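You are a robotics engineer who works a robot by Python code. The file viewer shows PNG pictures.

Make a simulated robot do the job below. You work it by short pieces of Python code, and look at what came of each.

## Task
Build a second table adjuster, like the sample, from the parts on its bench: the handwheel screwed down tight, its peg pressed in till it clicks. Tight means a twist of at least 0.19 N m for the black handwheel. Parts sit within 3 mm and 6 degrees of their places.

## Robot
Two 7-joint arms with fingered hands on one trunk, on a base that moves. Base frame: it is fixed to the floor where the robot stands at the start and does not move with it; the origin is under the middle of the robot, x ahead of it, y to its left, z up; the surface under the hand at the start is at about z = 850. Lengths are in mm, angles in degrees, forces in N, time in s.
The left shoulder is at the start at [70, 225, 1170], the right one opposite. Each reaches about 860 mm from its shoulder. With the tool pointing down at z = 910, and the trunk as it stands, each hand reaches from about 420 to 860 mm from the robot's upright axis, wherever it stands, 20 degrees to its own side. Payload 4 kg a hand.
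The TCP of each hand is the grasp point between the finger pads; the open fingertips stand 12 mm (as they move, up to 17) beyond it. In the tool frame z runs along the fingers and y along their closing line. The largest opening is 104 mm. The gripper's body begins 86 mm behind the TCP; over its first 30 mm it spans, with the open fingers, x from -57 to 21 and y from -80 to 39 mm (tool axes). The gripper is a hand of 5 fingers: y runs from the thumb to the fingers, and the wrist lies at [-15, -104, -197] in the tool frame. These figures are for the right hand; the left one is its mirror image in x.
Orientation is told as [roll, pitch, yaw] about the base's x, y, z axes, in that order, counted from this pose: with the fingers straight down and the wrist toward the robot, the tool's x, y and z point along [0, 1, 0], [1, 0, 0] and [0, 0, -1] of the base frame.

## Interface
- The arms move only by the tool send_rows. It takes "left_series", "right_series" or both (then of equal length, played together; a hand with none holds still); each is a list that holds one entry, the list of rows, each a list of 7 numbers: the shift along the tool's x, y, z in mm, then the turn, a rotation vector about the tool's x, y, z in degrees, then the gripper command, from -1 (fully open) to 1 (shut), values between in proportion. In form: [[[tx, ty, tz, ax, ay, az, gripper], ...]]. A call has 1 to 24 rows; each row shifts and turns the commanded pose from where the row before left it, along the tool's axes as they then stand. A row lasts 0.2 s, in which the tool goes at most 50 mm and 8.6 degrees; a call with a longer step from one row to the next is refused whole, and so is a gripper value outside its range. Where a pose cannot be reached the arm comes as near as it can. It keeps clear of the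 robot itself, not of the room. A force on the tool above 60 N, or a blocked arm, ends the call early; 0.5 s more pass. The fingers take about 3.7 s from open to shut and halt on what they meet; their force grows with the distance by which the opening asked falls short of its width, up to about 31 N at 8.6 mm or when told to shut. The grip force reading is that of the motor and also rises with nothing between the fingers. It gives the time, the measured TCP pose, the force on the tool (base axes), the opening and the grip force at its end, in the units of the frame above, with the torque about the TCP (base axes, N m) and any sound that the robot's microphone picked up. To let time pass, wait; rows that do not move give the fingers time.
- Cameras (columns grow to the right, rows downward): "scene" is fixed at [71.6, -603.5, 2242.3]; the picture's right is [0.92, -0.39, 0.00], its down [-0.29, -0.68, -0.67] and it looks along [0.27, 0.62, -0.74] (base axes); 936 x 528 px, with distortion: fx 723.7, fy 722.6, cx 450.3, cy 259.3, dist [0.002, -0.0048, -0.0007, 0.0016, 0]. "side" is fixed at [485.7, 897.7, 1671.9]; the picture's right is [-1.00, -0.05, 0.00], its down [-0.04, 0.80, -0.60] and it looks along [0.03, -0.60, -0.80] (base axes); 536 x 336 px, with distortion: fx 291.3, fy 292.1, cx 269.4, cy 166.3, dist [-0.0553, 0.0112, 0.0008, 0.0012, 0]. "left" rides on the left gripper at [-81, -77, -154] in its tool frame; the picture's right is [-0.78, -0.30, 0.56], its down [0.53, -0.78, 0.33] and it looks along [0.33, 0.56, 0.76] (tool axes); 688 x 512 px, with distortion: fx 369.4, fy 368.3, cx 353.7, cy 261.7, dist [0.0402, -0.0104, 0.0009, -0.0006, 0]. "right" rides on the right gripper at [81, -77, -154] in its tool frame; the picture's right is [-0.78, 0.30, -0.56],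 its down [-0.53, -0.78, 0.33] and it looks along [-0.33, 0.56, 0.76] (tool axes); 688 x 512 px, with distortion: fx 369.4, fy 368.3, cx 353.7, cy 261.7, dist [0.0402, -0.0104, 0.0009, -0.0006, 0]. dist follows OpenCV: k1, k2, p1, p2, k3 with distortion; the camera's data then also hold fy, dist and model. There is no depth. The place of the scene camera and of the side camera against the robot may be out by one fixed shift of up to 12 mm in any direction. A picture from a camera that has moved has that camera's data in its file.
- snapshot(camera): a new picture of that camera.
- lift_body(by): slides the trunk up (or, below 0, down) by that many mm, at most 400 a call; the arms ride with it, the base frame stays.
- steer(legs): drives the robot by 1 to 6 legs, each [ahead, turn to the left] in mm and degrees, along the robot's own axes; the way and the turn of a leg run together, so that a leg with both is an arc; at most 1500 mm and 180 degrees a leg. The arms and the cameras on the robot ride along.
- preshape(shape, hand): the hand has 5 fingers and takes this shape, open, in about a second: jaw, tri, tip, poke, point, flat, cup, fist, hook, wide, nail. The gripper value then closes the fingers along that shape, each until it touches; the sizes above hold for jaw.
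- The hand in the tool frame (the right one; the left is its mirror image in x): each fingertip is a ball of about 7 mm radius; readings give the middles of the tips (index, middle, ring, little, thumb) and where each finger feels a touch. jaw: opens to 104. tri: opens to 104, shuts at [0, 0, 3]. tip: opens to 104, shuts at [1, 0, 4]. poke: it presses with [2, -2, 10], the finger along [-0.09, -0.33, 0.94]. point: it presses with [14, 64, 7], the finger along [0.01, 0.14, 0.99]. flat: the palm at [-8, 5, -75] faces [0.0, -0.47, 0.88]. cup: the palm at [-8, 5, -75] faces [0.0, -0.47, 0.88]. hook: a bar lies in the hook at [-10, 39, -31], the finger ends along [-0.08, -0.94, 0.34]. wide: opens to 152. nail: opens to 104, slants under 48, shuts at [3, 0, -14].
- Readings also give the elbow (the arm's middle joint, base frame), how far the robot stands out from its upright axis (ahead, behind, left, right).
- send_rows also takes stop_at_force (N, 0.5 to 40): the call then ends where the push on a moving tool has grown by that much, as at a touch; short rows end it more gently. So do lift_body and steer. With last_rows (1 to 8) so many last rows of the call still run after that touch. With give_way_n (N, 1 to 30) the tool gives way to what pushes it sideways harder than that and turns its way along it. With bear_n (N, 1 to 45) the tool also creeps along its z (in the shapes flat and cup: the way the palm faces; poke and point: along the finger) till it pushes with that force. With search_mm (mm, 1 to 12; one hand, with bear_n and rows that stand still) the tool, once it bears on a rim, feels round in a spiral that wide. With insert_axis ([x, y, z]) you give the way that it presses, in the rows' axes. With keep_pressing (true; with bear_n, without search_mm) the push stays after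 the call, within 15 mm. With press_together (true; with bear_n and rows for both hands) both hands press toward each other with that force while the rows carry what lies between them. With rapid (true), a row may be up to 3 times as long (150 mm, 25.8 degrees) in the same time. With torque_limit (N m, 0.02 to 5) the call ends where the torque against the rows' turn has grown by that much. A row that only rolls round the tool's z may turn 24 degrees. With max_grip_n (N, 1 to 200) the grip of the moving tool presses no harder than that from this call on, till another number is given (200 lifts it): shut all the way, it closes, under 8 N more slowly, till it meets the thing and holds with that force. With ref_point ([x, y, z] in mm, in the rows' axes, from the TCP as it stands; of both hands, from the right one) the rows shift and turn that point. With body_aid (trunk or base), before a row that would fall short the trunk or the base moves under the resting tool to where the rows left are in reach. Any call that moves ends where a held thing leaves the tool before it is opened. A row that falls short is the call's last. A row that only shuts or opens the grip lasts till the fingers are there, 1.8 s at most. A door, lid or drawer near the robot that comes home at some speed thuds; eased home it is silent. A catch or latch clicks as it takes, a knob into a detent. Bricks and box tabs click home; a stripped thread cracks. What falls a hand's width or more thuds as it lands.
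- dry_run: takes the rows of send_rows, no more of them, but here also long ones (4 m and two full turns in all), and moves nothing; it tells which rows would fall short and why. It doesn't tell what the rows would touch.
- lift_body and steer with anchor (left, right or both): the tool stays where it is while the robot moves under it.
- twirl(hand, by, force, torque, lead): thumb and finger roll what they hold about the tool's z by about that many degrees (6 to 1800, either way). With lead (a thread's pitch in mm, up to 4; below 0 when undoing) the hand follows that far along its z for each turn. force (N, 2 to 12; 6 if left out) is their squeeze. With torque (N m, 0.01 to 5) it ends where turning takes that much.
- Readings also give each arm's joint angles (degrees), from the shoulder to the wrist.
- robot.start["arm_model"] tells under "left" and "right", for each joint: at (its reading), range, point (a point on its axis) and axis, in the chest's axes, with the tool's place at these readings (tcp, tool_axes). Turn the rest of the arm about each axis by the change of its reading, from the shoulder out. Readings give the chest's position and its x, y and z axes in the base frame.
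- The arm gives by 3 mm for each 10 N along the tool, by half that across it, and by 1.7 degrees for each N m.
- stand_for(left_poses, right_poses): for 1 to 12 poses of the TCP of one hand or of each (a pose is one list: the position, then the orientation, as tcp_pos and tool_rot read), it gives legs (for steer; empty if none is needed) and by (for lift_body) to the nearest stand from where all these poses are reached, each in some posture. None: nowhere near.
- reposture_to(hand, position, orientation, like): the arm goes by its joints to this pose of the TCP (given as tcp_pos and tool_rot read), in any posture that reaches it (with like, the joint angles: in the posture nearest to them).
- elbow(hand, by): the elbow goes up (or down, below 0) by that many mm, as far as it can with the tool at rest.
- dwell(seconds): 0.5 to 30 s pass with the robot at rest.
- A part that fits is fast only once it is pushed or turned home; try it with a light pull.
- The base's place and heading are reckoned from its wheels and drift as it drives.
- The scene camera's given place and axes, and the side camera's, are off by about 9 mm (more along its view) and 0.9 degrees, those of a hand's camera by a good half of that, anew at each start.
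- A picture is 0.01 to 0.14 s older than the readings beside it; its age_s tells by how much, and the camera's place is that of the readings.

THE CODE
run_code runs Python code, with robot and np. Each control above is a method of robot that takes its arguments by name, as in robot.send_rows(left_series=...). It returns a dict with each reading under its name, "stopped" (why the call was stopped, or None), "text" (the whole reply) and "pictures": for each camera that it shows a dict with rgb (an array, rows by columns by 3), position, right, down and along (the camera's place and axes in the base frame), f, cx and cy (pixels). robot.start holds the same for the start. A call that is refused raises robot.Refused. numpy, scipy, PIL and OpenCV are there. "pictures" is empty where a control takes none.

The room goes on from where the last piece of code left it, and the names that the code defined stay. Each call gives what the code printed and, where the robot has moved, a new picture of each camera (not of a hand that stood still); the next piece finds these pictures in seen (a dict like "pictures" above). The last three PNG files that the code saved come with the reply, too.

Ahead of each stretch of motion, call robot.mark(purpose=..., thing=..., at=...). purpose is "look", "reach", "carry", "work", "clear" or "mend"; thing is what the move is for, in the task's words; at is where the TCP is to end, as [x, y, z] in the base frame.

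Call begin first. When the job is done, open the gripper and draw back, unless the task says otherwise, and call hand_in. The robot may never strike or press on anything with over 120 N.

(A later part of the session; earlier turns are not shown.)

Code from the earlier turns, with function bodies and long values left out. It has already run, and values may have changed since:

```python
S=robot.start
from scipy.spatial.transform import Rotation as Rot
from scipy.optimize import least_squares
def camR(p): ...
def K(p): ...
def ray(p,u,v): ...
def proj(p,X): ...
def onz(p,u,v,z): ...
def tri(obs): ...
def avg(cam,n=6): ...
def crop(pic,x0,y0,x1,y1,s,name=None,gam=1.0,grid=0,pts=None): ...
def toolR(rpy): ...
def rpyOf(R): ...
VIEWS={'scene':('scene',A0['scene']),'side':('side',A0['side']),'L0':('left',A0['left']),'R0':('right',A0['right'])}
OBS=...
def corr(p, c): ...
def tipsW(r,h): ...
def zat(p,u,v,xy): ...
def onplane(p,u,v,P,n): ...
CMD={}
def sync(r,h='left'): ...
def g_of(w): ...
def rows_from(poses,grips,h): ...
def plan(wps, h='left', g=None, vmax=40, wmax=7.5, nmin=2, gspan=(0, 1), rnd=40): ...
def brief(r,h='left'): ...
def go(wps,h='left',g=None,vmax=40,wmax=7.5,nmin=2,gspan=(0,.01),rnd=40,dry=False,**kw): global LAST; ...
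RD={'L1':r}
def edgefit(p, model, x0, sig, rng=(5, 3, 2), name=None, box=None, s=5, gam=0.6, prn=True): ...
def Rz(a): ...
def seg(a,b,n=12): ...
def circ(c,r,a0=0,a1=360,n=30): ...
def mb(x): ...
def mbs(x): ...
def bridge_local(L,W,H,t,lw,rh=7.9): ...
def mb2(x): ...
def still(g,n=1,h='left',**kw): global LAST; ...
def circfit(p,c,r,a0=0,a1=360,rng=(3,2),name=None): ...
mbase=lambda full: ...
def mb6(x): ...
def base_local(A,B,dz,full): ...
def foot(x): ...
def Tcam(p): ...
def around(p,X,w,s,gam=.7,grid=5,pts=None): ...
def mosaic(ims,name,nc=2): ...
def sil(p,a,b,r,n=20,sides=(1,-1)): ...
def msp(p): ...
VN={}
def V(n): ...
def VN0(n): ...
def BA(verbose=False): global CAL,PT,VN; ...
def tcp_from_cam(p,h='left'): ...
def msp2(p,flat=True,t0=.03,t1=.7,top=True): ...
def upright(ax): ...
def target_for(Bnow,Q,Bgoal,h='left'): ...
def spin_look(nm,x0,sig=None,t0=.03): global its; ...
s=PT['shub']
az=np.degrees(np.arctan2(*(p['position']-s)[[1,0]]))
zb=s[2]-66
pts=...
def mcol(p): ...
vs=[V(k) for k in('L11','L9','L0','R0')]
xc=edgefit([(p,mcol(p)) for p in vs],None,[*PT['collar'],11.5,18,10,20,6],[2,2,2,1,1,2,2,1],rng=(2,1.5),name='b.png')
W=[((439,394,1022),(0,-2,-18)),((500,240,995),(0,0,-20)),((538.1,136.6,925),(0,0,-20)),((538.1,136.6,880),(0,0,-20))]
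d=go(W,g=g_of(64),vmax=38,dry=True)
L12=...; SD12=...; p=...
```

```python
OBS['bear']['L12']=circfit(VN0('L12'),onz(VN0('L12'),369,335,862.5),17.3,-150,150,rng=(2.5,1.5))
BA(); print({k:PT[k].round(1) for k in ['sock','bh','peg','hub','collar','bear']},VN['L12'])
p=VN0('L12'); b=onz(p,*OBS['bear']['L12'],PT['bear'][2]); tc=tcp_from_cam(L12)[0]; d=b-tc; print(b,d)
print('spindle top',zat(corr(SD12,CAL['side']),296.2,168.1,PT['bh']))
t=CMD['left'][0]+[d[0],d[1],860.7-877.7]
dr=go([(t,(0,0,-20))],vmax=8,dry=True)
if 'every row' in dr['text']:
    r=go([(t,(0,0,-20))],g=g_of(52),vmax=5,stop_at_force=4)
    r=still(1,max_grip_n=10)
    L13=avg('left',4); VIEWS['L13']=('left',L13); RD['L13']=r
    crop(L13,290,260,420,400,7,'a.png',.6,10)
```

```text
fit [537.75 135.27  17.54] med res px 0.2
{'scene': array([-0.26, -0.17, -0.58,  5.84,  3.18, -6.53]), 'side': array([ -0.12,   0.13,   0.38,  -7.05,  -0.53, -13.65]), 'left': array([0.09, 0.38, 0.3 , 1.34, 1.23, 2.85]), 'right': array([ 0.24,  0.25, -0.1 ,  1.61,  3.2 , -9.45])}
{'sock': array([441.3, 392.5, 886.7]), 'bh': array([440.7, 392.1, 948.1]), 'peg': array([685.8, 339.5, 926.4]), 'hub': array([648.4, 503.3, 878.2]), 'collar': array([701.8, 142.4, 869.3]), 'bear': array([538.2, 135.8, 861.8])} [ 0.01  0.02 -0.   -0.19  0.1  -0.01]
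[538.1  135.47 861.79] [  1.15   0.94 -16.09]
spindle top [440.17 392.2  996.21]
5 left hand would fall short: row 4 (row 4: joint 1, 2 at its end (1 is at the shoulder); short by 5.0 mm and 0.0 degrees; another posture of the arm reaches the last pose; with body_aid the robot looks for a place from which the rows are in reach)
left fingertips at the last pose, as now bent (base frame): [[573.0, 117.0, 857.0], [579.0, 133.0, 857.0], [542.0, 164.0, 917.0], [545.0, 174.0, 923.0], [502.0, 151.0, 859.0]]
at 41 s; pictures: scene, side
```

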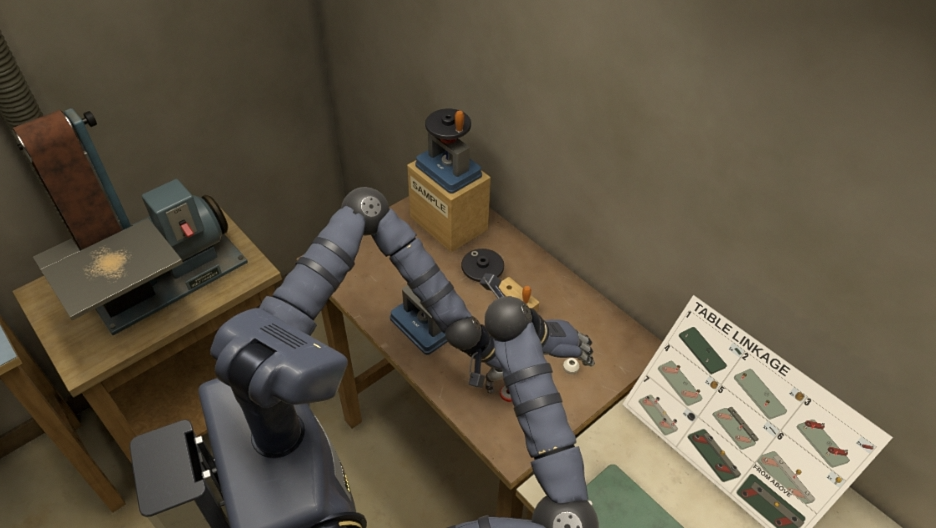

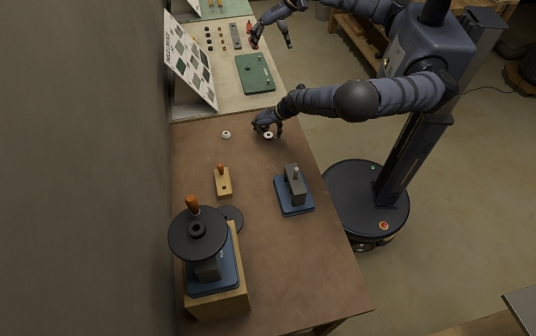

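```python
AM=S['arm_model']
def fk(q,h='left',chest=(0,.5,1170.3)):
    m=AM[h]; R=np.eye(3); t=np.zeros(3); pts=[]
    for qi,a0,pt,ax in zip(q,m['at'],m['point'],m['axis']):
        pt=np.array(pt); pts.append(R@pt+t+chest); Ri=Rot.from_rotvec(np.array(ax)*np.radians(qi-a0)).as_matrix()
        t=t+R@(pt-Ri@pt); R=R@Ri
    return R@np.array(m['tcp'])+t+chest,R@np.array(m['tool_axes']).T,np.array(pts)
print(fk(r['left_joint angles'])[0],r['left_elbow'])
def ik(p,rpy,q0,h='left',chest=(0,.5,1170.3),wm=0.0):
    rg=np.array(AM[h]['range']); Rt=toolR(rpy); q0=np.clip(q0,rg[:,0]+.1,rg[:,1]-.1); mid=rg.mean(1); half=(rg[:,1]-rg[:,0])/2
    def f(q):
        a,R,_=fk(q,h,chest); return np.r_[a-p,5*Rot.from_matrix(R@Rt.T).as_rotvec(degrees=True),.003*(q-q0),wm*((q-mid)/half)**4]
    s=least_squares(f,q0,bounds=(rg[:,0],rg[:,1])); return s.x,np.linalg.norm(s.fun[:6])
qn=np.array(r['left_joint angles'])
for P in [(538,136,860),(702,142,860),(648,503,873),(686,340,915)]:
    for yaw in (-60,-45,-30,-15,0,20):
        q,e=ik(np.array(P),(0,0,yaw),qn,wm=1); q2,e2=ik(np.array(P),(0,0,yaw),np.array([60,40,-40,100,60,-70,20.]),wm=1); print(P,yaw,q.round(0),round(e,1),'|',q2.round(0),round(e2,1))
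for yaw in(-28,-35): go([(t,(0,0,yaw))],vmax=8,dry=True)
```

```text
[538.24 136.64 879.45] [331.5, 401.5, 1268.2]
(538, 136, 860) -60 [-66. 147.  33. 100. -38.  11. 138.] 3.0 | [ 52.  44. -58. 100.  74. -61. -16.] 0.0
(538, 136, 860) -45 [-66. 147.  34. 105.  67. -12.  45.] 0.0 | [ 52.  46. -60. 105.  61. -60.   7.] 0.0
(538, 136, 860) -30 [-66. 147.  36. 110.  44. -24.  81.] 1.8 | [ 52.  45. -62. 110.  48. -64.  29.] 0.0
(538, 136, 860) -15 [-66. 147.  38. 113.  41. -36.  96.] 11.4 | [ 56.  44. -68. 112.  39. -71.  51.] 0.0
(538, 136, 860) 0 [-66. 147.  40. 116.  45. -46. 106.] 25.3 | [ 63.  42. -78. 113.  34. -78.  71.] 0.0
(538, 136, 860) 20 [-66. 147.  43. 117.  52. -58. 119.] 47.6 | [ 76.  37. -93. 111.  38. -87.  98.] 0.0
(702, 142, 860) -60 [-66. 147.  35.  84. -18.  20. 117.] 100.2 | [ 66.  20. -53.  46.  80. -66. -47.] 0.0
(702, 142, 860) -45 [-66. 147.  36.  86. -42.  13. 153.] 90.8 | [ 63.  23. -55.  58.  70. -60. -23.] 0.0
(702, 142, 860) -30 [-66. 147.  37.  89.  92. -13.  29.] 86.5 | [ 62.  25. -58.  65.  59. -59.   1.] 0.0
(702, 142, 860) -15 [-66. 147.  38.  92.  68. -21.  65.] 88.1 | [ 62.  25. -61.  70.  47. -61.  24.] 0.0
(702, 142, 860) 0 [-66. 147.  40.  94.  61. -30.  84.] 95.1 | [ 64.  24. -65.  71.  38. -67.  45.] 0.0
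(702, 142, 860) 20 [-66. 147.  42.  96.  61. -42. 100.] 111.4 | [ 69.  21. -74.  69.  35. -75.  69.] 0.0
(648, 503, 873) -60 [-66. 141.   0.  54.  26.  55.  69.] 63.7 | [ 76.  36. -29.   7.  74. -85. -96.] 18.3
(648, 503, 873) -45 [-66. 140.   0.  56.  29.  47.  78.] 45.1 | [ 70.  41. -37.  20.  84. -78. -77.] 0.0
(648, 503, 873) -30 [-66. 127.  25.  63. 164. -33. -64.] 40.2 | [ 58.  48. -36.  43.  83. -68. -51.] 0.0
(648, 503, 873) -15 [-66. 130.  21.  64. 164. -24. -49.] 20.6 | [ 53.  53. -37.  55.  76. -61. -27.] 0.0
(648, 503, 873) 0 [-66. 139.   7.  63.   4.  17. 134.] 0.0 | [ 52.  56. -42.  63.  66. -56.  -2.] 0.0
(648, 503, 873) 20 [-66. 134.  20.  69.  99. -20.  46.] 0.0 | [ 53.  56. -48.  69.  51. -59.  30.] 0.0
(686, 340, 915) -60 [-66. 147.  18.  59.  10.  47.  89.] 34.2 | [ 72.  35. -51.  38.  92. -78. -65.] 0.0
(686, 340, 915) -45 [-66. 147.  19.  61.   7.  38. 103.] 15.9 | [ 66.  40. -49.  53.  85. -70. -44.] 0.0
(686, 340, 915) -30 [-66. 144.  26.  66. 164. -28. -48.] 7.0 | [ 63.  44. -49.  63.  76. -65. -21.] 0.0
(686, 340, 915) -15 [-66. 142.  30.  71. 133. -22.  -8.] 0.0 | [ 63.  46. -52.  71.  65. -62.   2.] 0.0
(686, 340, 915) 0 [-66. 141.  34.  75.  97. -25.  38.] 0.0 | [ 64.  46. -56.  75.  55. -64.  24.] 0.0
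(686, 340, 915) 20 [-66. 145.  35.  77.  80. -37.  73.] 0.0 | [ 68.  45. -65.  77.  45. -71.  51.] 0.0
5 every row is in reach
left fingertips at the last pose, as now bent (base frame): [[570.0, 112.0, 857.0], [578.0, 127.0, 857.0], [545.0, 163.0, 917.0], [549.0, 173.0, 923.0], [504.0, 156.0, 858.0]]
5 every row is in reach
left fingertips at the last pose, as now bent (base frame): [[567.0, 109.0, 857.0], [576.0, 123.0, 857.0], [548.0, 162.0, 917.0], [554.0, 172.0, 923.0], [506.0, 161.0, 858.0]]
at 41 s; pictures: scene, side
```

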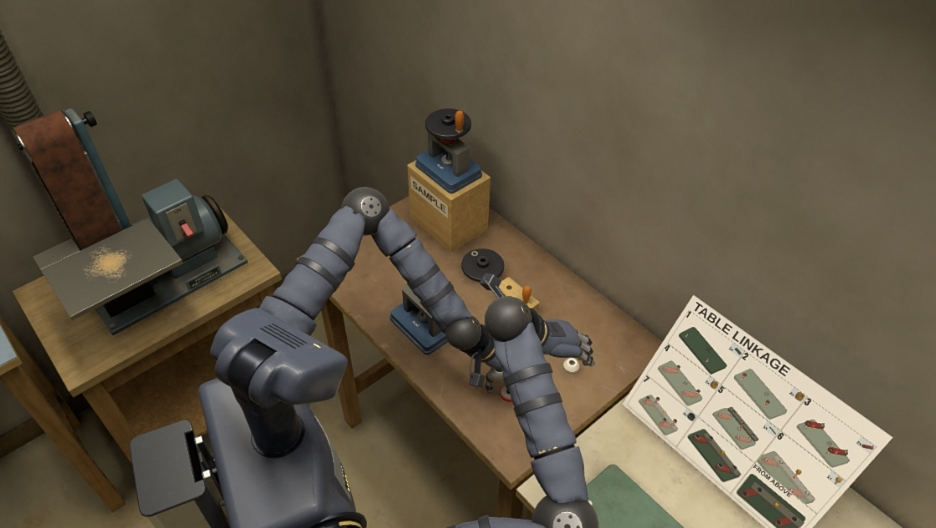

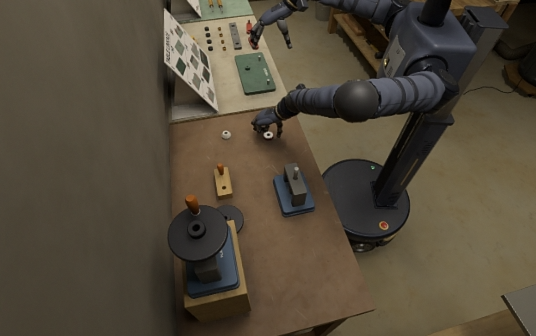

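```python
r=go([(t,(0,0,-35))],g=g_of(52),vmax=5,wmax=4.5,stop_at_force=4)
r=still(1,max_grip_n=10)
L13=avg('left',4); VIEWS['L13']=('left',L13); RD['L13']=r
crop(L13,290,260,420,400,7,'a.png',.6,10)
print(tcp_from_cam(L13)[0],r['chest position'])
```

```text
{'stopped': None, 'clock': 42.8, 'tcp_pos': [541.3, 138.7, 861.9], 'tool_rot': [-0.4, -0.2, -35.1], 'force': [-0.2, 0.3, 1.8], 'ft_torque': [0.04, 0.03, 0.04], 'opening': 52.0, 'gripper_force': 0.1, 'shape': 'tri', 'fingertips': [[-8.2, 32.6, 4.1], [9.2, 32.5, 3.7], [24.2, -6.5, -55.1], [35.4, -7.8, -61.8], [0.3, -34.6, 3.3]], 'touch': [None, [13.3, 32.1, 11.9], None, None, [-3.4, -38.1, 12.4]], 'joint angles': [-66.0, 146.3, 35.4, 107.9, 49.6, -18.7, 70.3]}
{'stopped': None, 'clock': 44.7, 'tcp_pos': [538.6, 137.3, 861.2], 'tool_rot': [-0.5, -0.1, -35.0], 'force': [-0.3, 0.5, 2.8], 'mean force': [-0.51, 0.43, 2.77], 'ft_torque': [0.04, 0.03, 0.0], 'opening': 32.0, 'gripper_force': 9.8, 'shape': 'tri', 'fingertips': [[-9.2, 19.8, 4.0], [8.6, 20.9, 3.9], [24.3, -8.3, -60.8], [34.8, -7.9, -66.2], [0.0, -26.3, 3.2]], 'touch': [[-7.0, 16.8, 5.1], [5.3, 17.5, 4.8], None, None, [0.2, -23.3, 4.3]], 'joint angles': [-65.9, 146.3, 35.4, 108.0, 49.7, -18.8, 70.3]}
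[539.33 137.15 860.75] [0.2, 0.1, 1169.7]
at 45 s; pictures: scene, left, side, a.png
```

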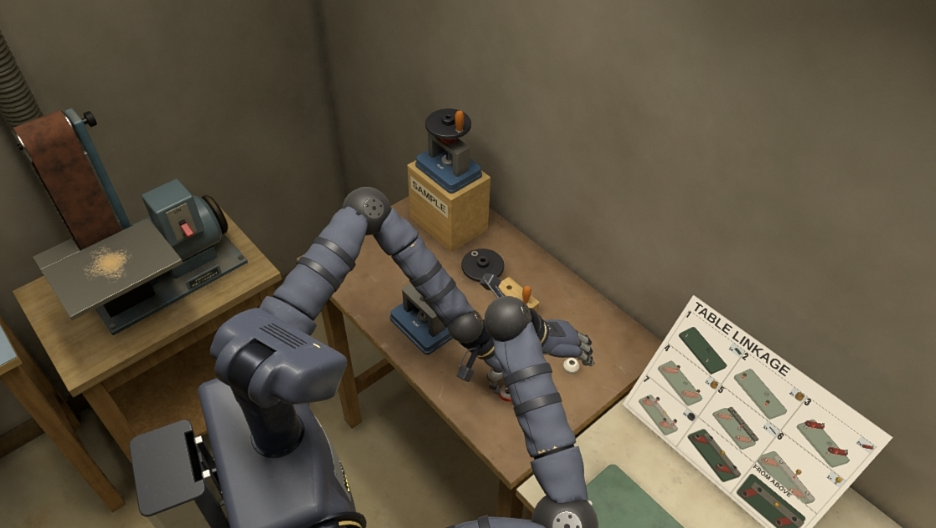

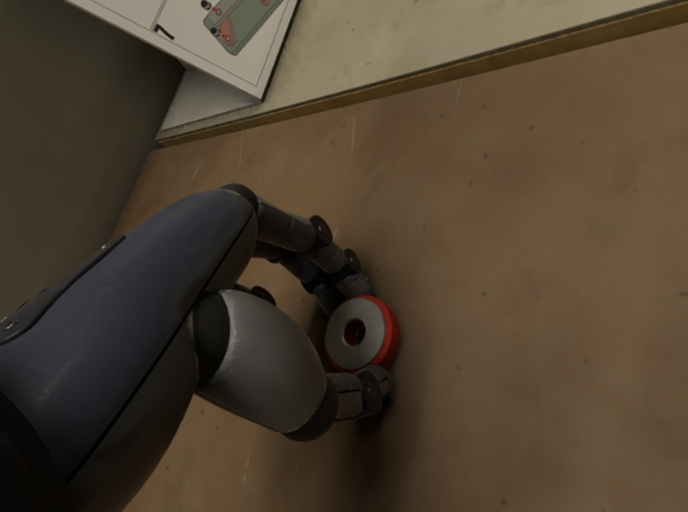

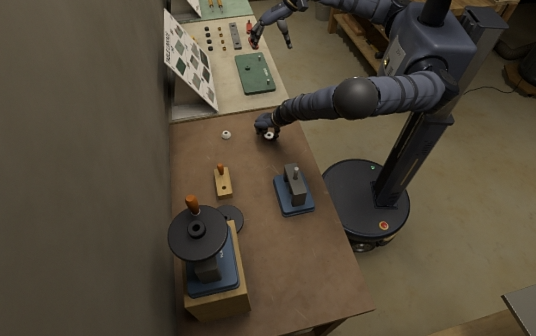

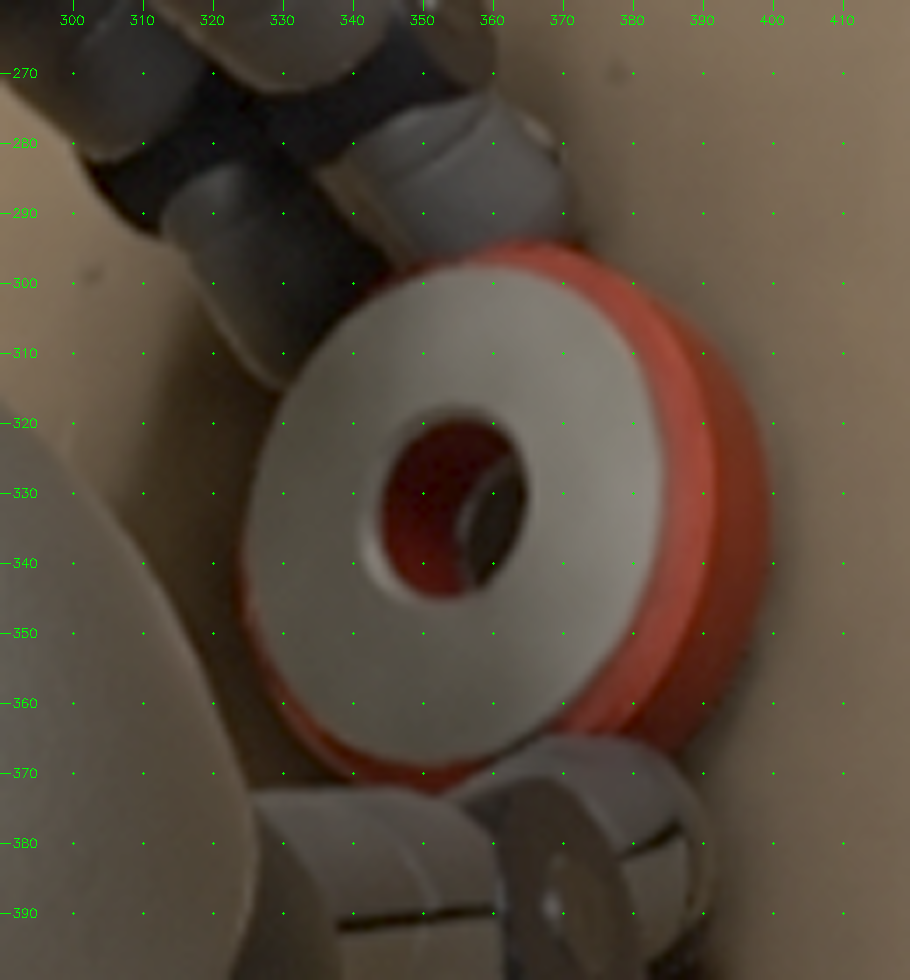

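```python
p=CMD['left'][0]
W=[((p[0],p[1],920),(0,0,-34)),((480,280,1050),(0,0,-25)),((442.5,391.5,1055),(0,0,-20))]
d=go(W,vmax=38,dry=True)
if 'every row' in d['text']:
    robot.mark(purpose='carry',thing='red bearing',at=[442.5,391.5,961])
    r=go(W,vmax=38)
    L14=avg('left',4); VIEWS['L14']=('left',L14); RD['L14']=r; SC14=avg('scene',5); SD14=avg('side',5)
    crop(L14,305,275,435,395,7,'a.png',.6,10,proj(V('L14'),circ([440.5,392.1,996.2],6.2)))
    mosaic([around(corr(SC14,CAL['scene']),[441,392,1010],30,9),around(corr(SD14,CAL['side']),[441,392,1010],30,9)],'b.png')
    print(tcp_from_cam(L14)[0])
```

```text
12 every row is in reach
left fingertips at the last pose, as now bent (base frame): [[459.0, 377.0, 1049.0], [466.0, 392.0, 1049.0], [444.0, 417.0, 1114.0], [448.0, 428.0, 1120.0], [418.0, 401.0, 1050.0]]
{'stopped': None, 'clock': 47.8, 'tcp_pos': [443.2, 390.7, 1053.2], 'tool_rot': [-0.3, 0.4, -20.0], 'force': [0.8, -0.1, -0.9], 'ft_torque': [-0.02, -0.01, -0.01], 'opening': 31.9, 'gripper_force': 10.3, 'shape': 'tri', 'fingertips': [[-9.2, 19.8, 4.0], [8.6, 20.9, 3.9], [24.9, -4.9, -64.8], [37.0, -5.1, -70.1], [0.0, -26.3, 3.2]], 'touch': [[-6.9, 15.8, 3.4], [5.8, 16.3, 3.6], None, None, [0.2, -22.3, 3.3]], 'joint angles': [5.5, 78.9, 18.5, 118.2, 87.2, -80.0, 6.7]}
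[ 442.    391.33 1050.87]
at 48 s; pictures: scene, left, side, a.png, b.png
```

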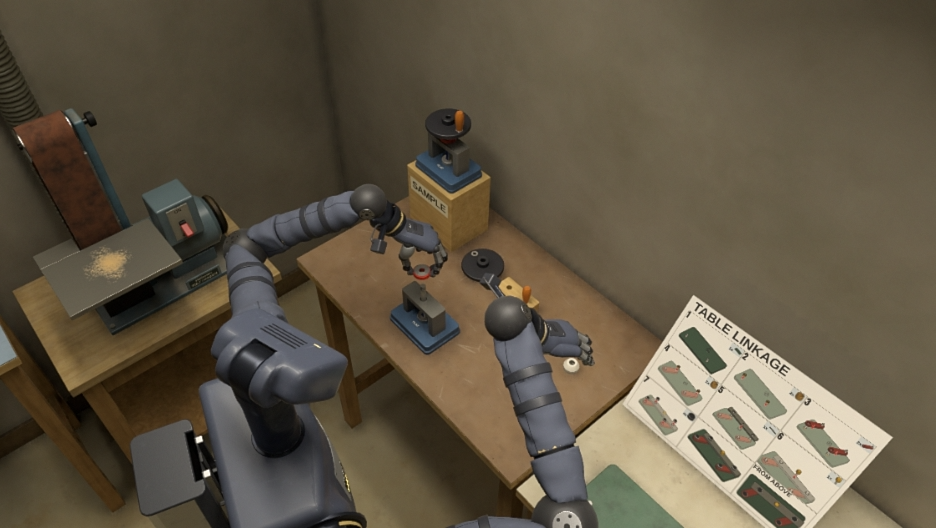

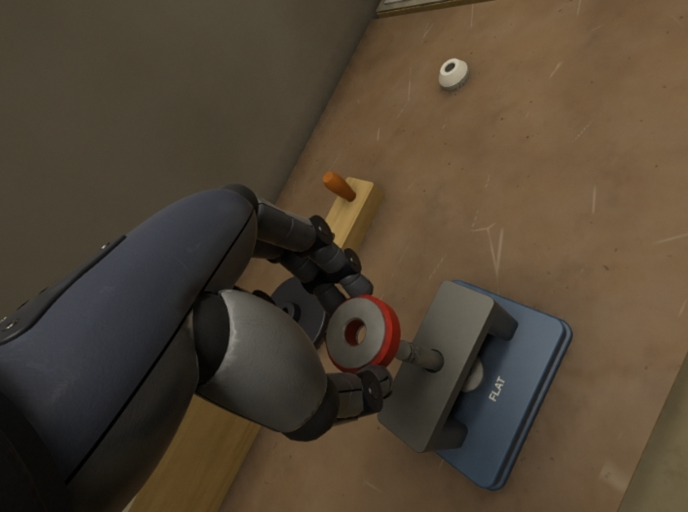

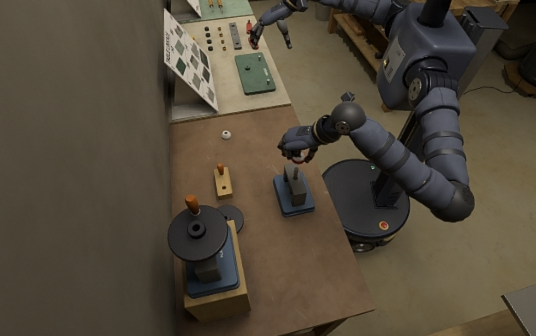

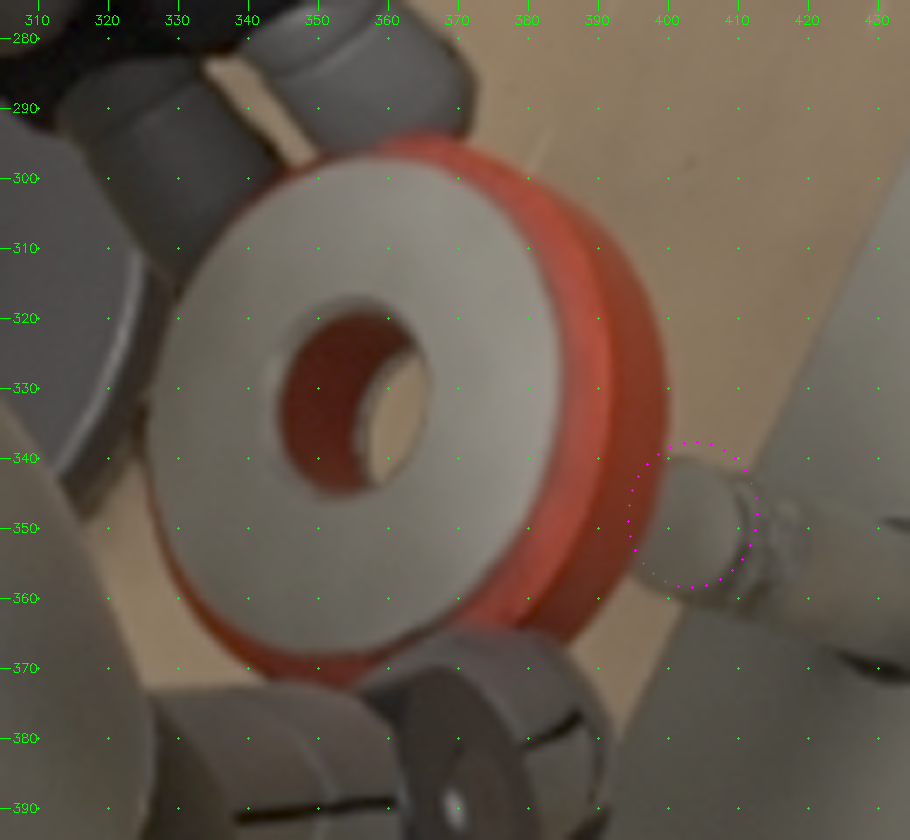

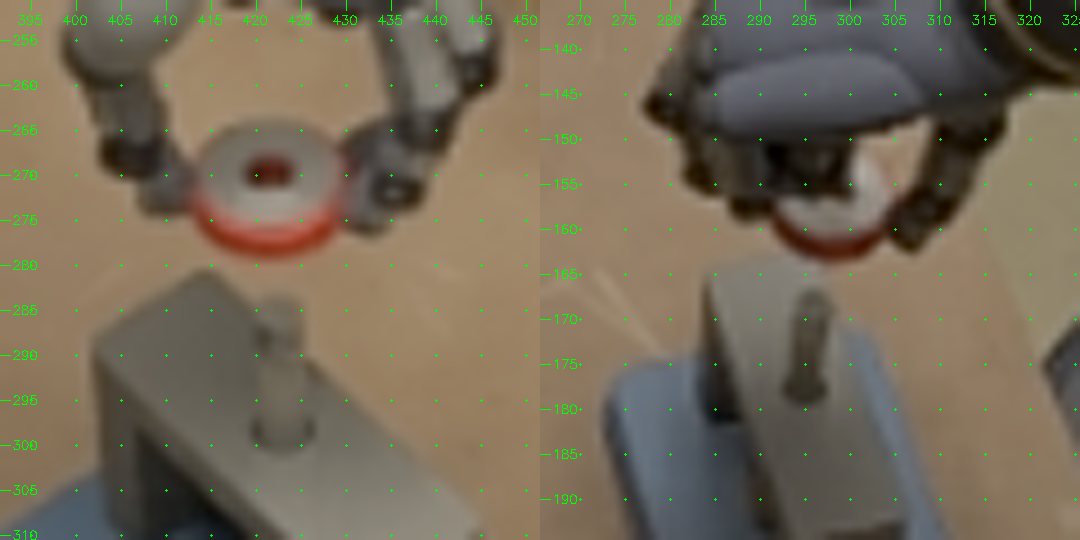

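```python
p=V('L14'); sc=corr(SC14,CAL['scene']); sd=corr(SD14,CAL['side'])
# reference model of base + bridge
def ref_curves(x,cam):
    cx,cy,a,zb,A,B,zt,L,W=x
    cs=[seg((-A,-B+12,zb),(-A,B-12,zb),30),seg((-A+12,-B,zb),(-22,-B,zb),8),seg((-A+12,B,zb),(-25,B,zb),8),
        seg((-W,-L+5,zt),(-W,L-5,zt),30),seg((-W+5,-L,zt),(W-5,-L,zt),12),seg((-W+5,L,zt),(W-8,L,zt),12),seg((W,-L+5,zt),(W,-L+25,zt),12)]
    return [c@Rz(a).T+[cx,cy,0] for c in cs]
vs=[V(k) for k in('L9','L10','L11','L14')]+[sc,sd]
XR=edgefit([(q,lambda x:ref_curves(x,0)) for q in vs],None,[441,392.3,16.4,874,51.6,71,948,57.2,20.7],[2,2,1,2,1,1,2,1,1],rng=(2.5,2))
def register(q,prn=True):
    m=lambda x:[c+x for c in ref_curves(XR,0)]
    d=edgefit(q,m,[0,0,0],[1.5,1.5,.8],rng=(3,2,1.5),prn=prn); q=dict(q); q['position']=q['position']-d; return q
pr=register(p); scr=register(sc); sdr=register(sd)
def mtop(q):
    az=np.degrees(np.arctan2(*(q['position']-[441,392,0])[[1,0]]))
    return lambda x:sil(q,[XR[0],XR[1],955],x[:3]-[0,0,3],6.1,16)+([circ(x[:3],x[3],az-110,az+110,20)] if q is pr else [circ(x[:3],x[3],az+100,az+260,8)])
ST=edgefit([(q,mtop(q)) for q in(pr,scr,sdr)],None,[440.6,392.5,997,6.1],[2,2,2,.2],rng=(2.5,1.5),name='a.png')
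def tiltR(x): return Rot.from_rotvec(np.radians([x[3],x[4],0])).as_matrix()
def mring(q):
    az=np.degrees(np.arctan2(*(q['position']-[441,392,0])[[1,0]]))
    return lambda x:[c@tiltR(x).T+x[:3] for c in [circ((0,0,0),x[5],az-150,az+150,50),circ((0,0,-x[7]),x[6],az-45,az+75,20)]]
c0=tri([(pr,355.5,332),(scr,421.2,269.7)]); print(c0)
xr=edgefit([(q,mring(q)) for q in(pr,scr)],None,[*c0[0],0,0,17.4,19.8,11],[2,2,2,4,4,.2,.4,1],rng=(2.5,1.5),name='b.png')
```

```text
fit [441.06 392.86  16.66 874.07  51.49  71.4  947.31  57.79  20.65] med res px 0.21
fit [-0.62  1.46 -0.7 ] med res px 0.2
fit [-0.4  -0.53  0.21] med res px 0.1
fit [-0.79  0.1   0.25] med res px 0.13
fit [442.32 392.76 995.15   6.09] med res px 0.1
(array([ 439.47,  389.87, 1052.26]), [0.0, 0.0])
fit [ 440.32  390.36 1052.91    1.67    0.75   17.45   20.07   10.8 ] med res px 0.09
at 48 s; pictures: a.png, b.png
```

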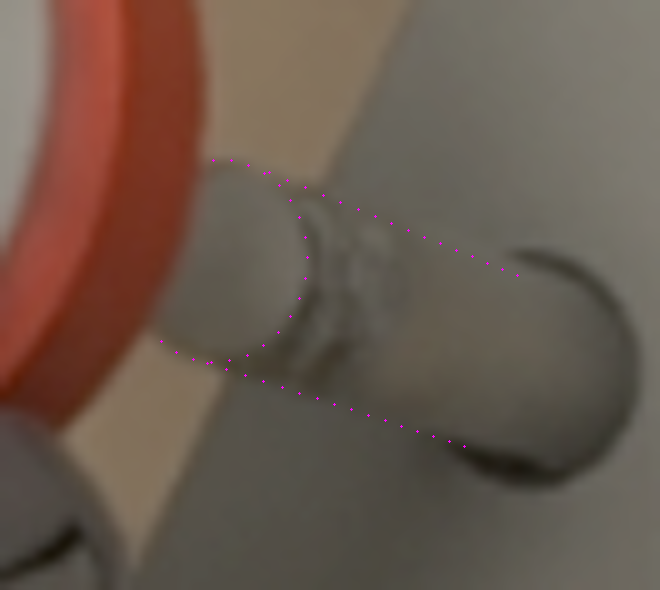

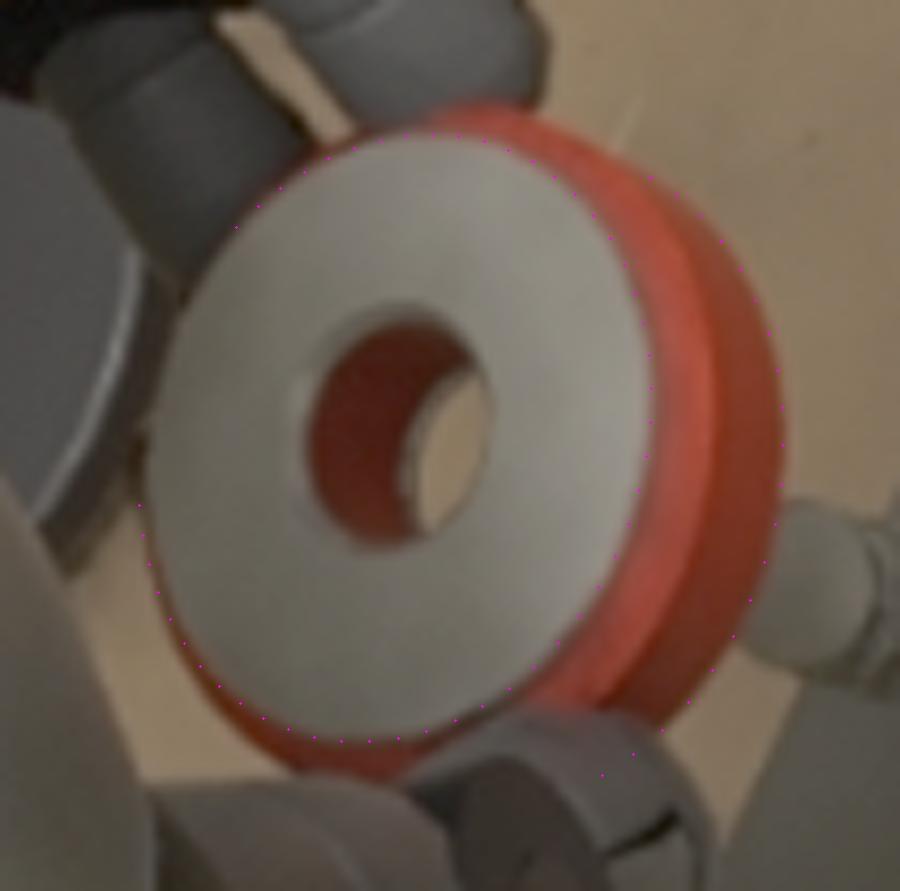

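```python
Q=Rot.from_rotvec(np.radians([-1,-.5,0])).as_matrix()
r=go([target_for(xr[:3],Q,[441.9,392.5,1014])],vmax=18)
r=go([target_for(xr[:3],Q,[441.9,392.5,1000]),target_for(xr[:3],Q,[441.3,392.6,957])],vmax=4,rnd=1,stop_at_force=3)
def look(nm,X,ws=(60,30,30),pts=None):
    global Lx,SCx,SDx
    Lx=avg('left',4); VIEWS[nm]=('left',Lx); RD[nm]=LAST; SCx=corr(avg('scene',4),CAL['scene']); SDx=corr(avg('side',4),CAL['side'])
    mosaic([around(q,X,w,540/(2*w),grid=10,pts=pts) for q,w in zip((V(nm),SCx,SDx),ws)],'a.png'); print(tcp_from_cam(Lx)[0])
look('L15',r['left_tcp_pos'])
```

```text
{'stopped': None, 'clock': 49.3, 'tcp_pos': [444.4, 393.6, 1013.3], 'tool_rot': [-0.8, -0.4, -20.0], 'force': [0.9, 0.4, -1.3], 'ft_torque': [0.02, 0.0, -0.06], 'opening': 31.9, 'gripper_force': 9.6, 'shape': 'tri', 'fingertips': [[-9.2, 19.8, 4.0], [8.6, 20.9, 3.9], [24.9, -4.9, -64.8], [37.0, -5.1, -70.1], [0.0, -26.3, 3.2]], 'touch': [[-7.2, 15.9, 3.8], [5.7, 17.5, 4.5], None, None, [0.5, -22.0, 2.6]], 'joint angles': [0.1, 71.6, 21.3, 118.9, 81.3, -79.6, 3.8]}
{'stopped': "stopped in row 7 (left hand): the force on the tool changed by as much as was asked; the commanded pose now lies on the row's line, as far along as the tool got", 'clock': 51.2, 'tcp_pos': [443.6, 394.1, 997.3], 'tool_rot': [-1.4, -1.0, -19.9], 'force': [-0.8, 0.1, -0.2], 'ft_torque': [-0.01, 0.04, -0.02], 'opening': 31.7, 'gripper_force': 9.8, 'shape': 'tri', 'fingertips': [[-9.2, 19.8, 4.0], [8.6, 20.9, 3.9], [24.9, -4.9, -64.8], [37.0, -5.1, -70.1], [-0.9, -27.1, 3.1]], 'touch': [[-7.1, 16.4, 3.6], [6.8, 16.2, 4.3], None, None, [0.3, -22.2, 3.3]], 'joint angles': [-2.1, 68.9, 22.0, 119.1, 79.4, -78.8, 2.5]}
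[445.2  394.29 995.25]
at 51 s; pictures: scene, left, side, a.png
```

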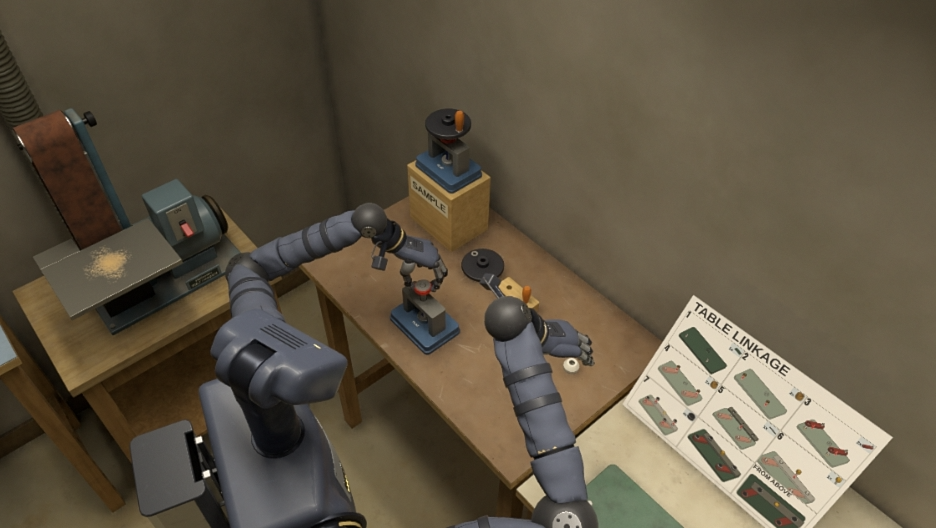

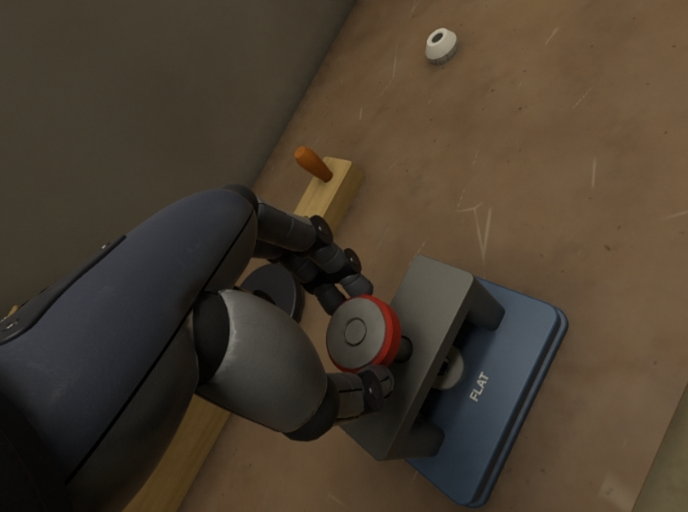

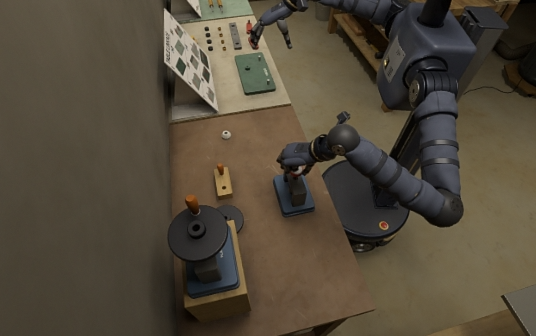

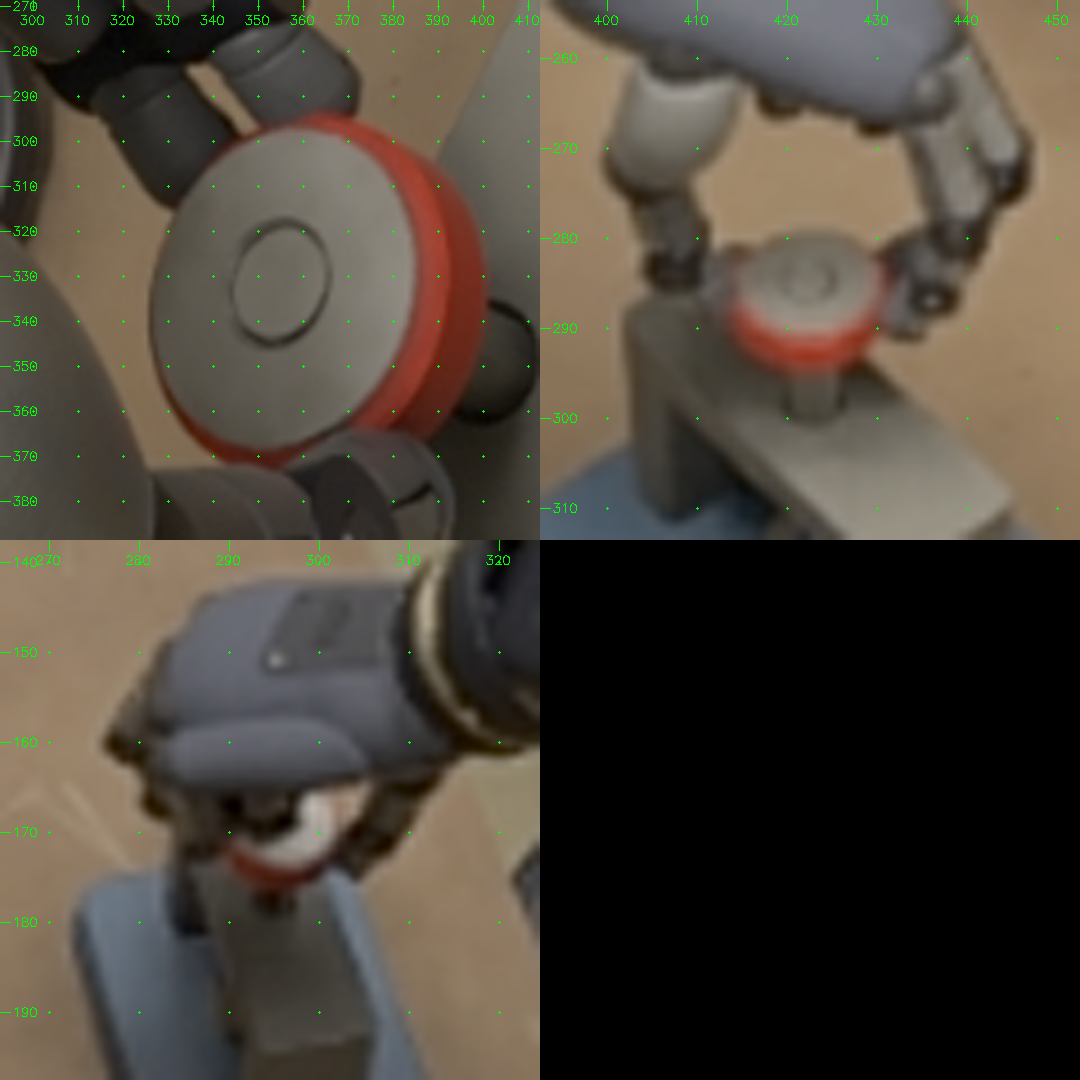

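```python
p,R=CMD['left']; e=rpyOf(R)+[.7,.6,0]
r=go([(p+[-.4,0,-5],e),(p+[-.6,0,-42],e)],vmax=4,wmax=1,rnd=1,stop_at_force=5)
look('L16',r['left_tcp_pos'])
```

```text
{'stopped': "stopped in row 11 (left hand): the force on the tool changed by as much as was asked; the commanded pose now lies on the row's line, as far along as the tool got", 'clock': 54.0, 'tcp_pos': [445.5, 393.8, 962.2], 'tool_rot': [-0.8, -0.4, -20.0], 'force': [0.3, -0.1, 0.0], 'ft_torque': [0.01, 0.02, -0.02], 'opening': 32.2, 'gripper_force': 10.0, 'shape': 'tri', 'fingertips': [[-9.2, 19.8, 4.0], [9.1, 20.1, 2.6], [24.9, -4.9, -64.8], [37.0, -5.1, -70.1], [0.2, -27.2, 2.9]], 'touch': [[-7.3, 14.8, 3.4], [6.7, 16.4, 3.2], None, None, [1.0, -22.8, 4.4]], 'joint angles': [-5.2, 66.0, 20.6, 119.4, 75.2, -76.4, 1.0]}
[445.14 392.54 961.69]
at 54 s; pictures: scene, left, side, a.png
```

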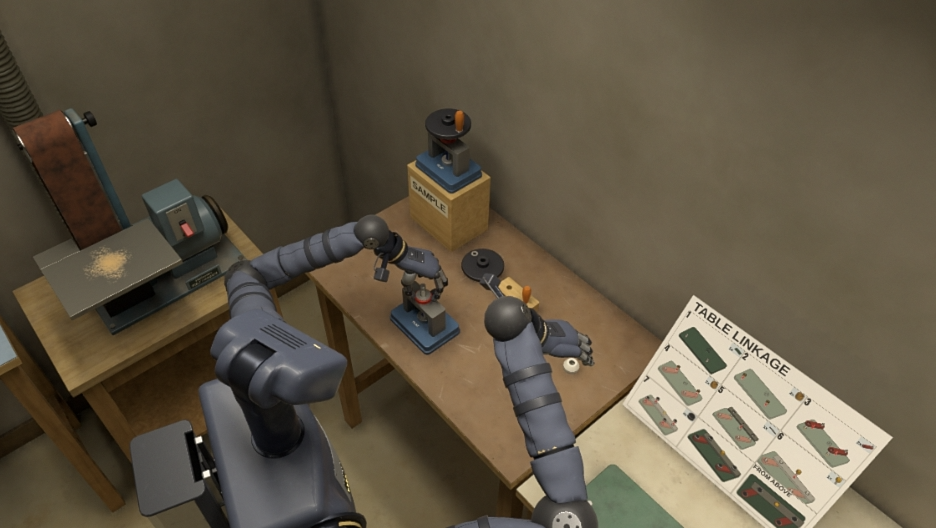

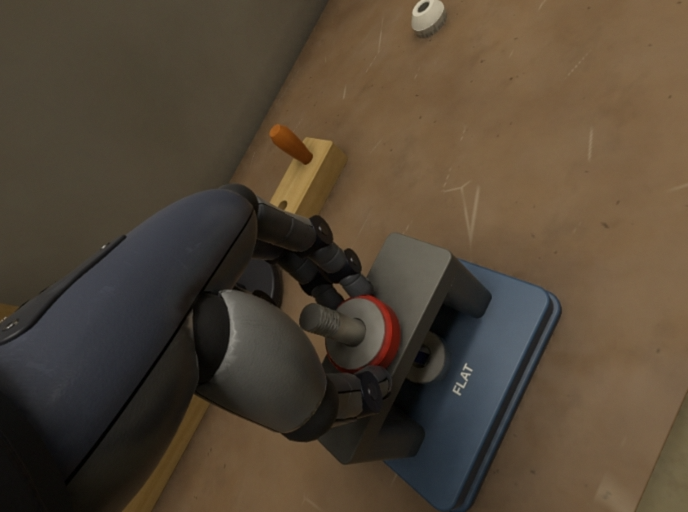

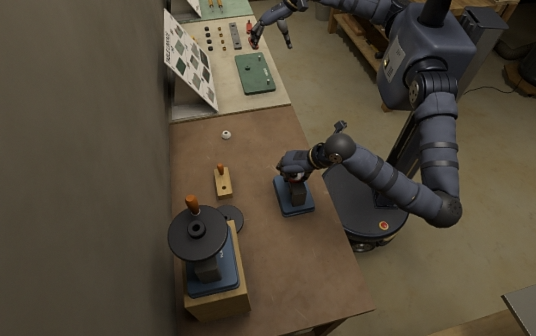

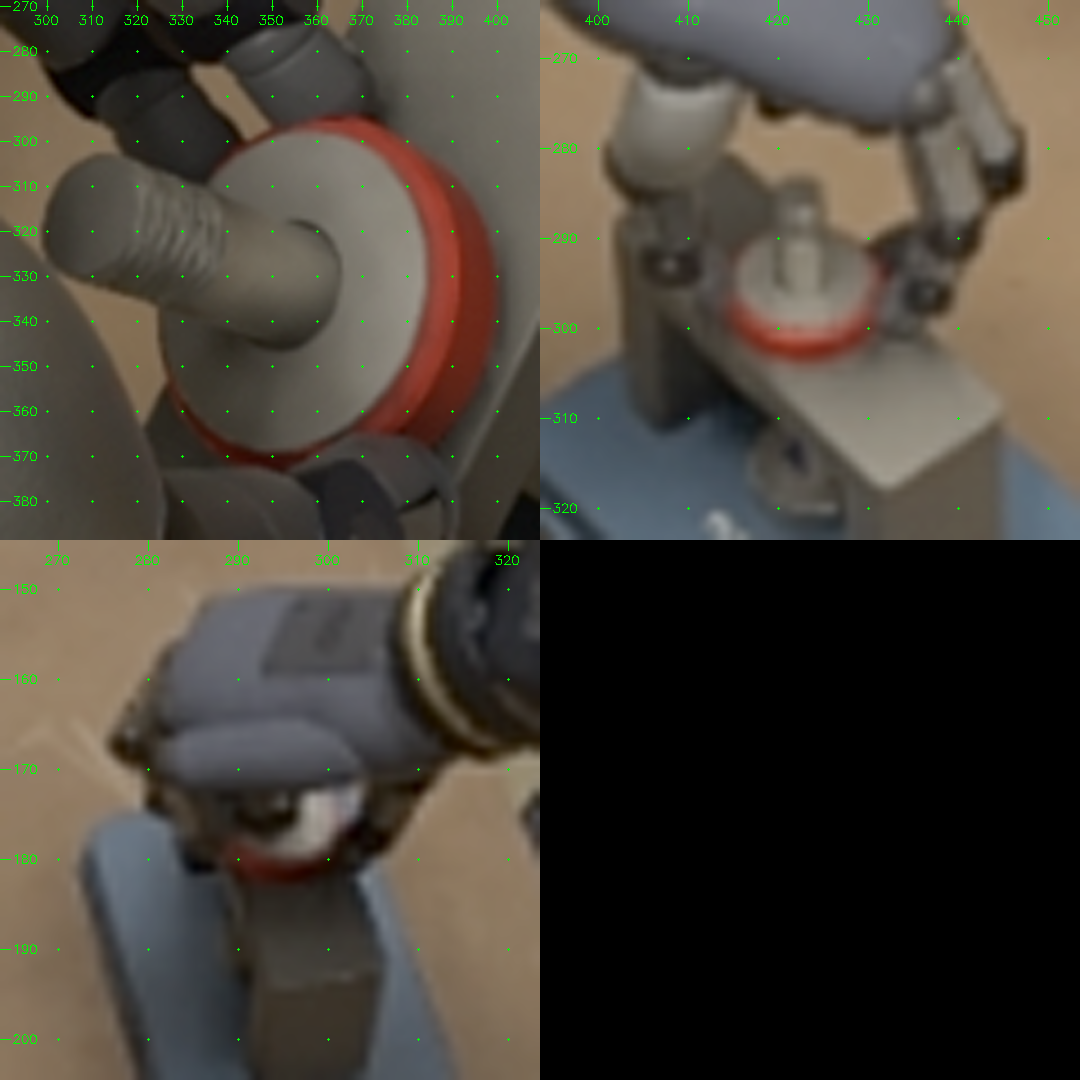

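```python
p16=register(V('L16'))
ST2=edgefit([(p16,lambda x:[circ(x[:3],x[3],n=40)])]+[(q,mtop(q)) for q in(pr,scr,sdr)],None,[441.5,392.5,996,6.1],[2,2,2,.2],rng=(3,2,1.5),name='b.png')
robot.mark(purpose='clear',thing='red bearing',at=[444,393,1020])
r=still(g_of(56))
W=[((444,393,1025),(0,0,-20)),((600,235,1000),(0,0,-25)),((704,141.5,925),(0,0,-28)),((704,141.5,888),(0,0,-28))]
d=go(W+[((704,141.5,858),(0,0,-28))],vmax=40,dry=True)
if 'every row' in d['text']:
    robot.mark(purpose='reach',thing='white dial collar',at=[704,141.5,861])
    r=go(W,vmax=40)
    look('L17',PT['collar'],pts=np.vstack(mcol(V('L16'))(xc)))
```

```text
fit [1.27 0.09 0.01] med res px 0.2
fit [442.23 392.81 995.21   6.03] med res px 0.14
{'stopped': None, 'clock': 55.5, 'tcp_pos': [445.8, 394.0, 961.9], 'tool_rot': [-0.8, -0.5, -20.0], 'force': [0.2, -0.2, 0.2], 'mean force': [-0.23, -0.2, 0.3], 'ft_torque': [0.05, 0.01, -0.05], 'opening': 56.3, 'gripper_force': 0.0, 'shape': 'tri', 'fingertips': [[-8.6, 34.9, 3.8], [8.6, 34.8, 4.1], [24.1, -6.9, -56.2], [37.9, -7.8, -62.4], [0.1, -36.0, 2.5]], 'joint angles': [-5.3, 65.9, 20.7, 119.4, 75.2, -76.3, 0.9]}
15 every row is in reach
left fingertips at the last pose, as now bent (base frame): [[730.0, 118.0, 853.0], [738.0, 133.0, 854.0], [709.0, 168.0, 913.0], [714.0, 179.0, 920.0], [672.0, 160.0, 854.0]]
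{'stopped': None, 'clock': 59.0, 'tcp_pos': [703.8, 141.8, 887.0], 'tool_rot': [0.1, 0.2, -27.8], 'force': [0.2, 0.0, 0.1], 'ft_torque': [-0.03, 0.01, -0.08], 'opening': 56.3, 'gripper_force': 0.0, 'shape': 'tri', 'fingertips': [[-8.6, 34.9, 3.8], [8.6, 34.8, 4.1], [24.1, -6.9, -56.2], [35.7, -9.4, -62.1], [0.1, -36.0, 2.5]], 'joint angles': [58.0, 20.8, -42.4, 67.2, 47.8, -68.7, -0.6]}
[703.53 142.41 886.6 ]
at 59 s; pictures: scene, left, side, b.png, a.png
```

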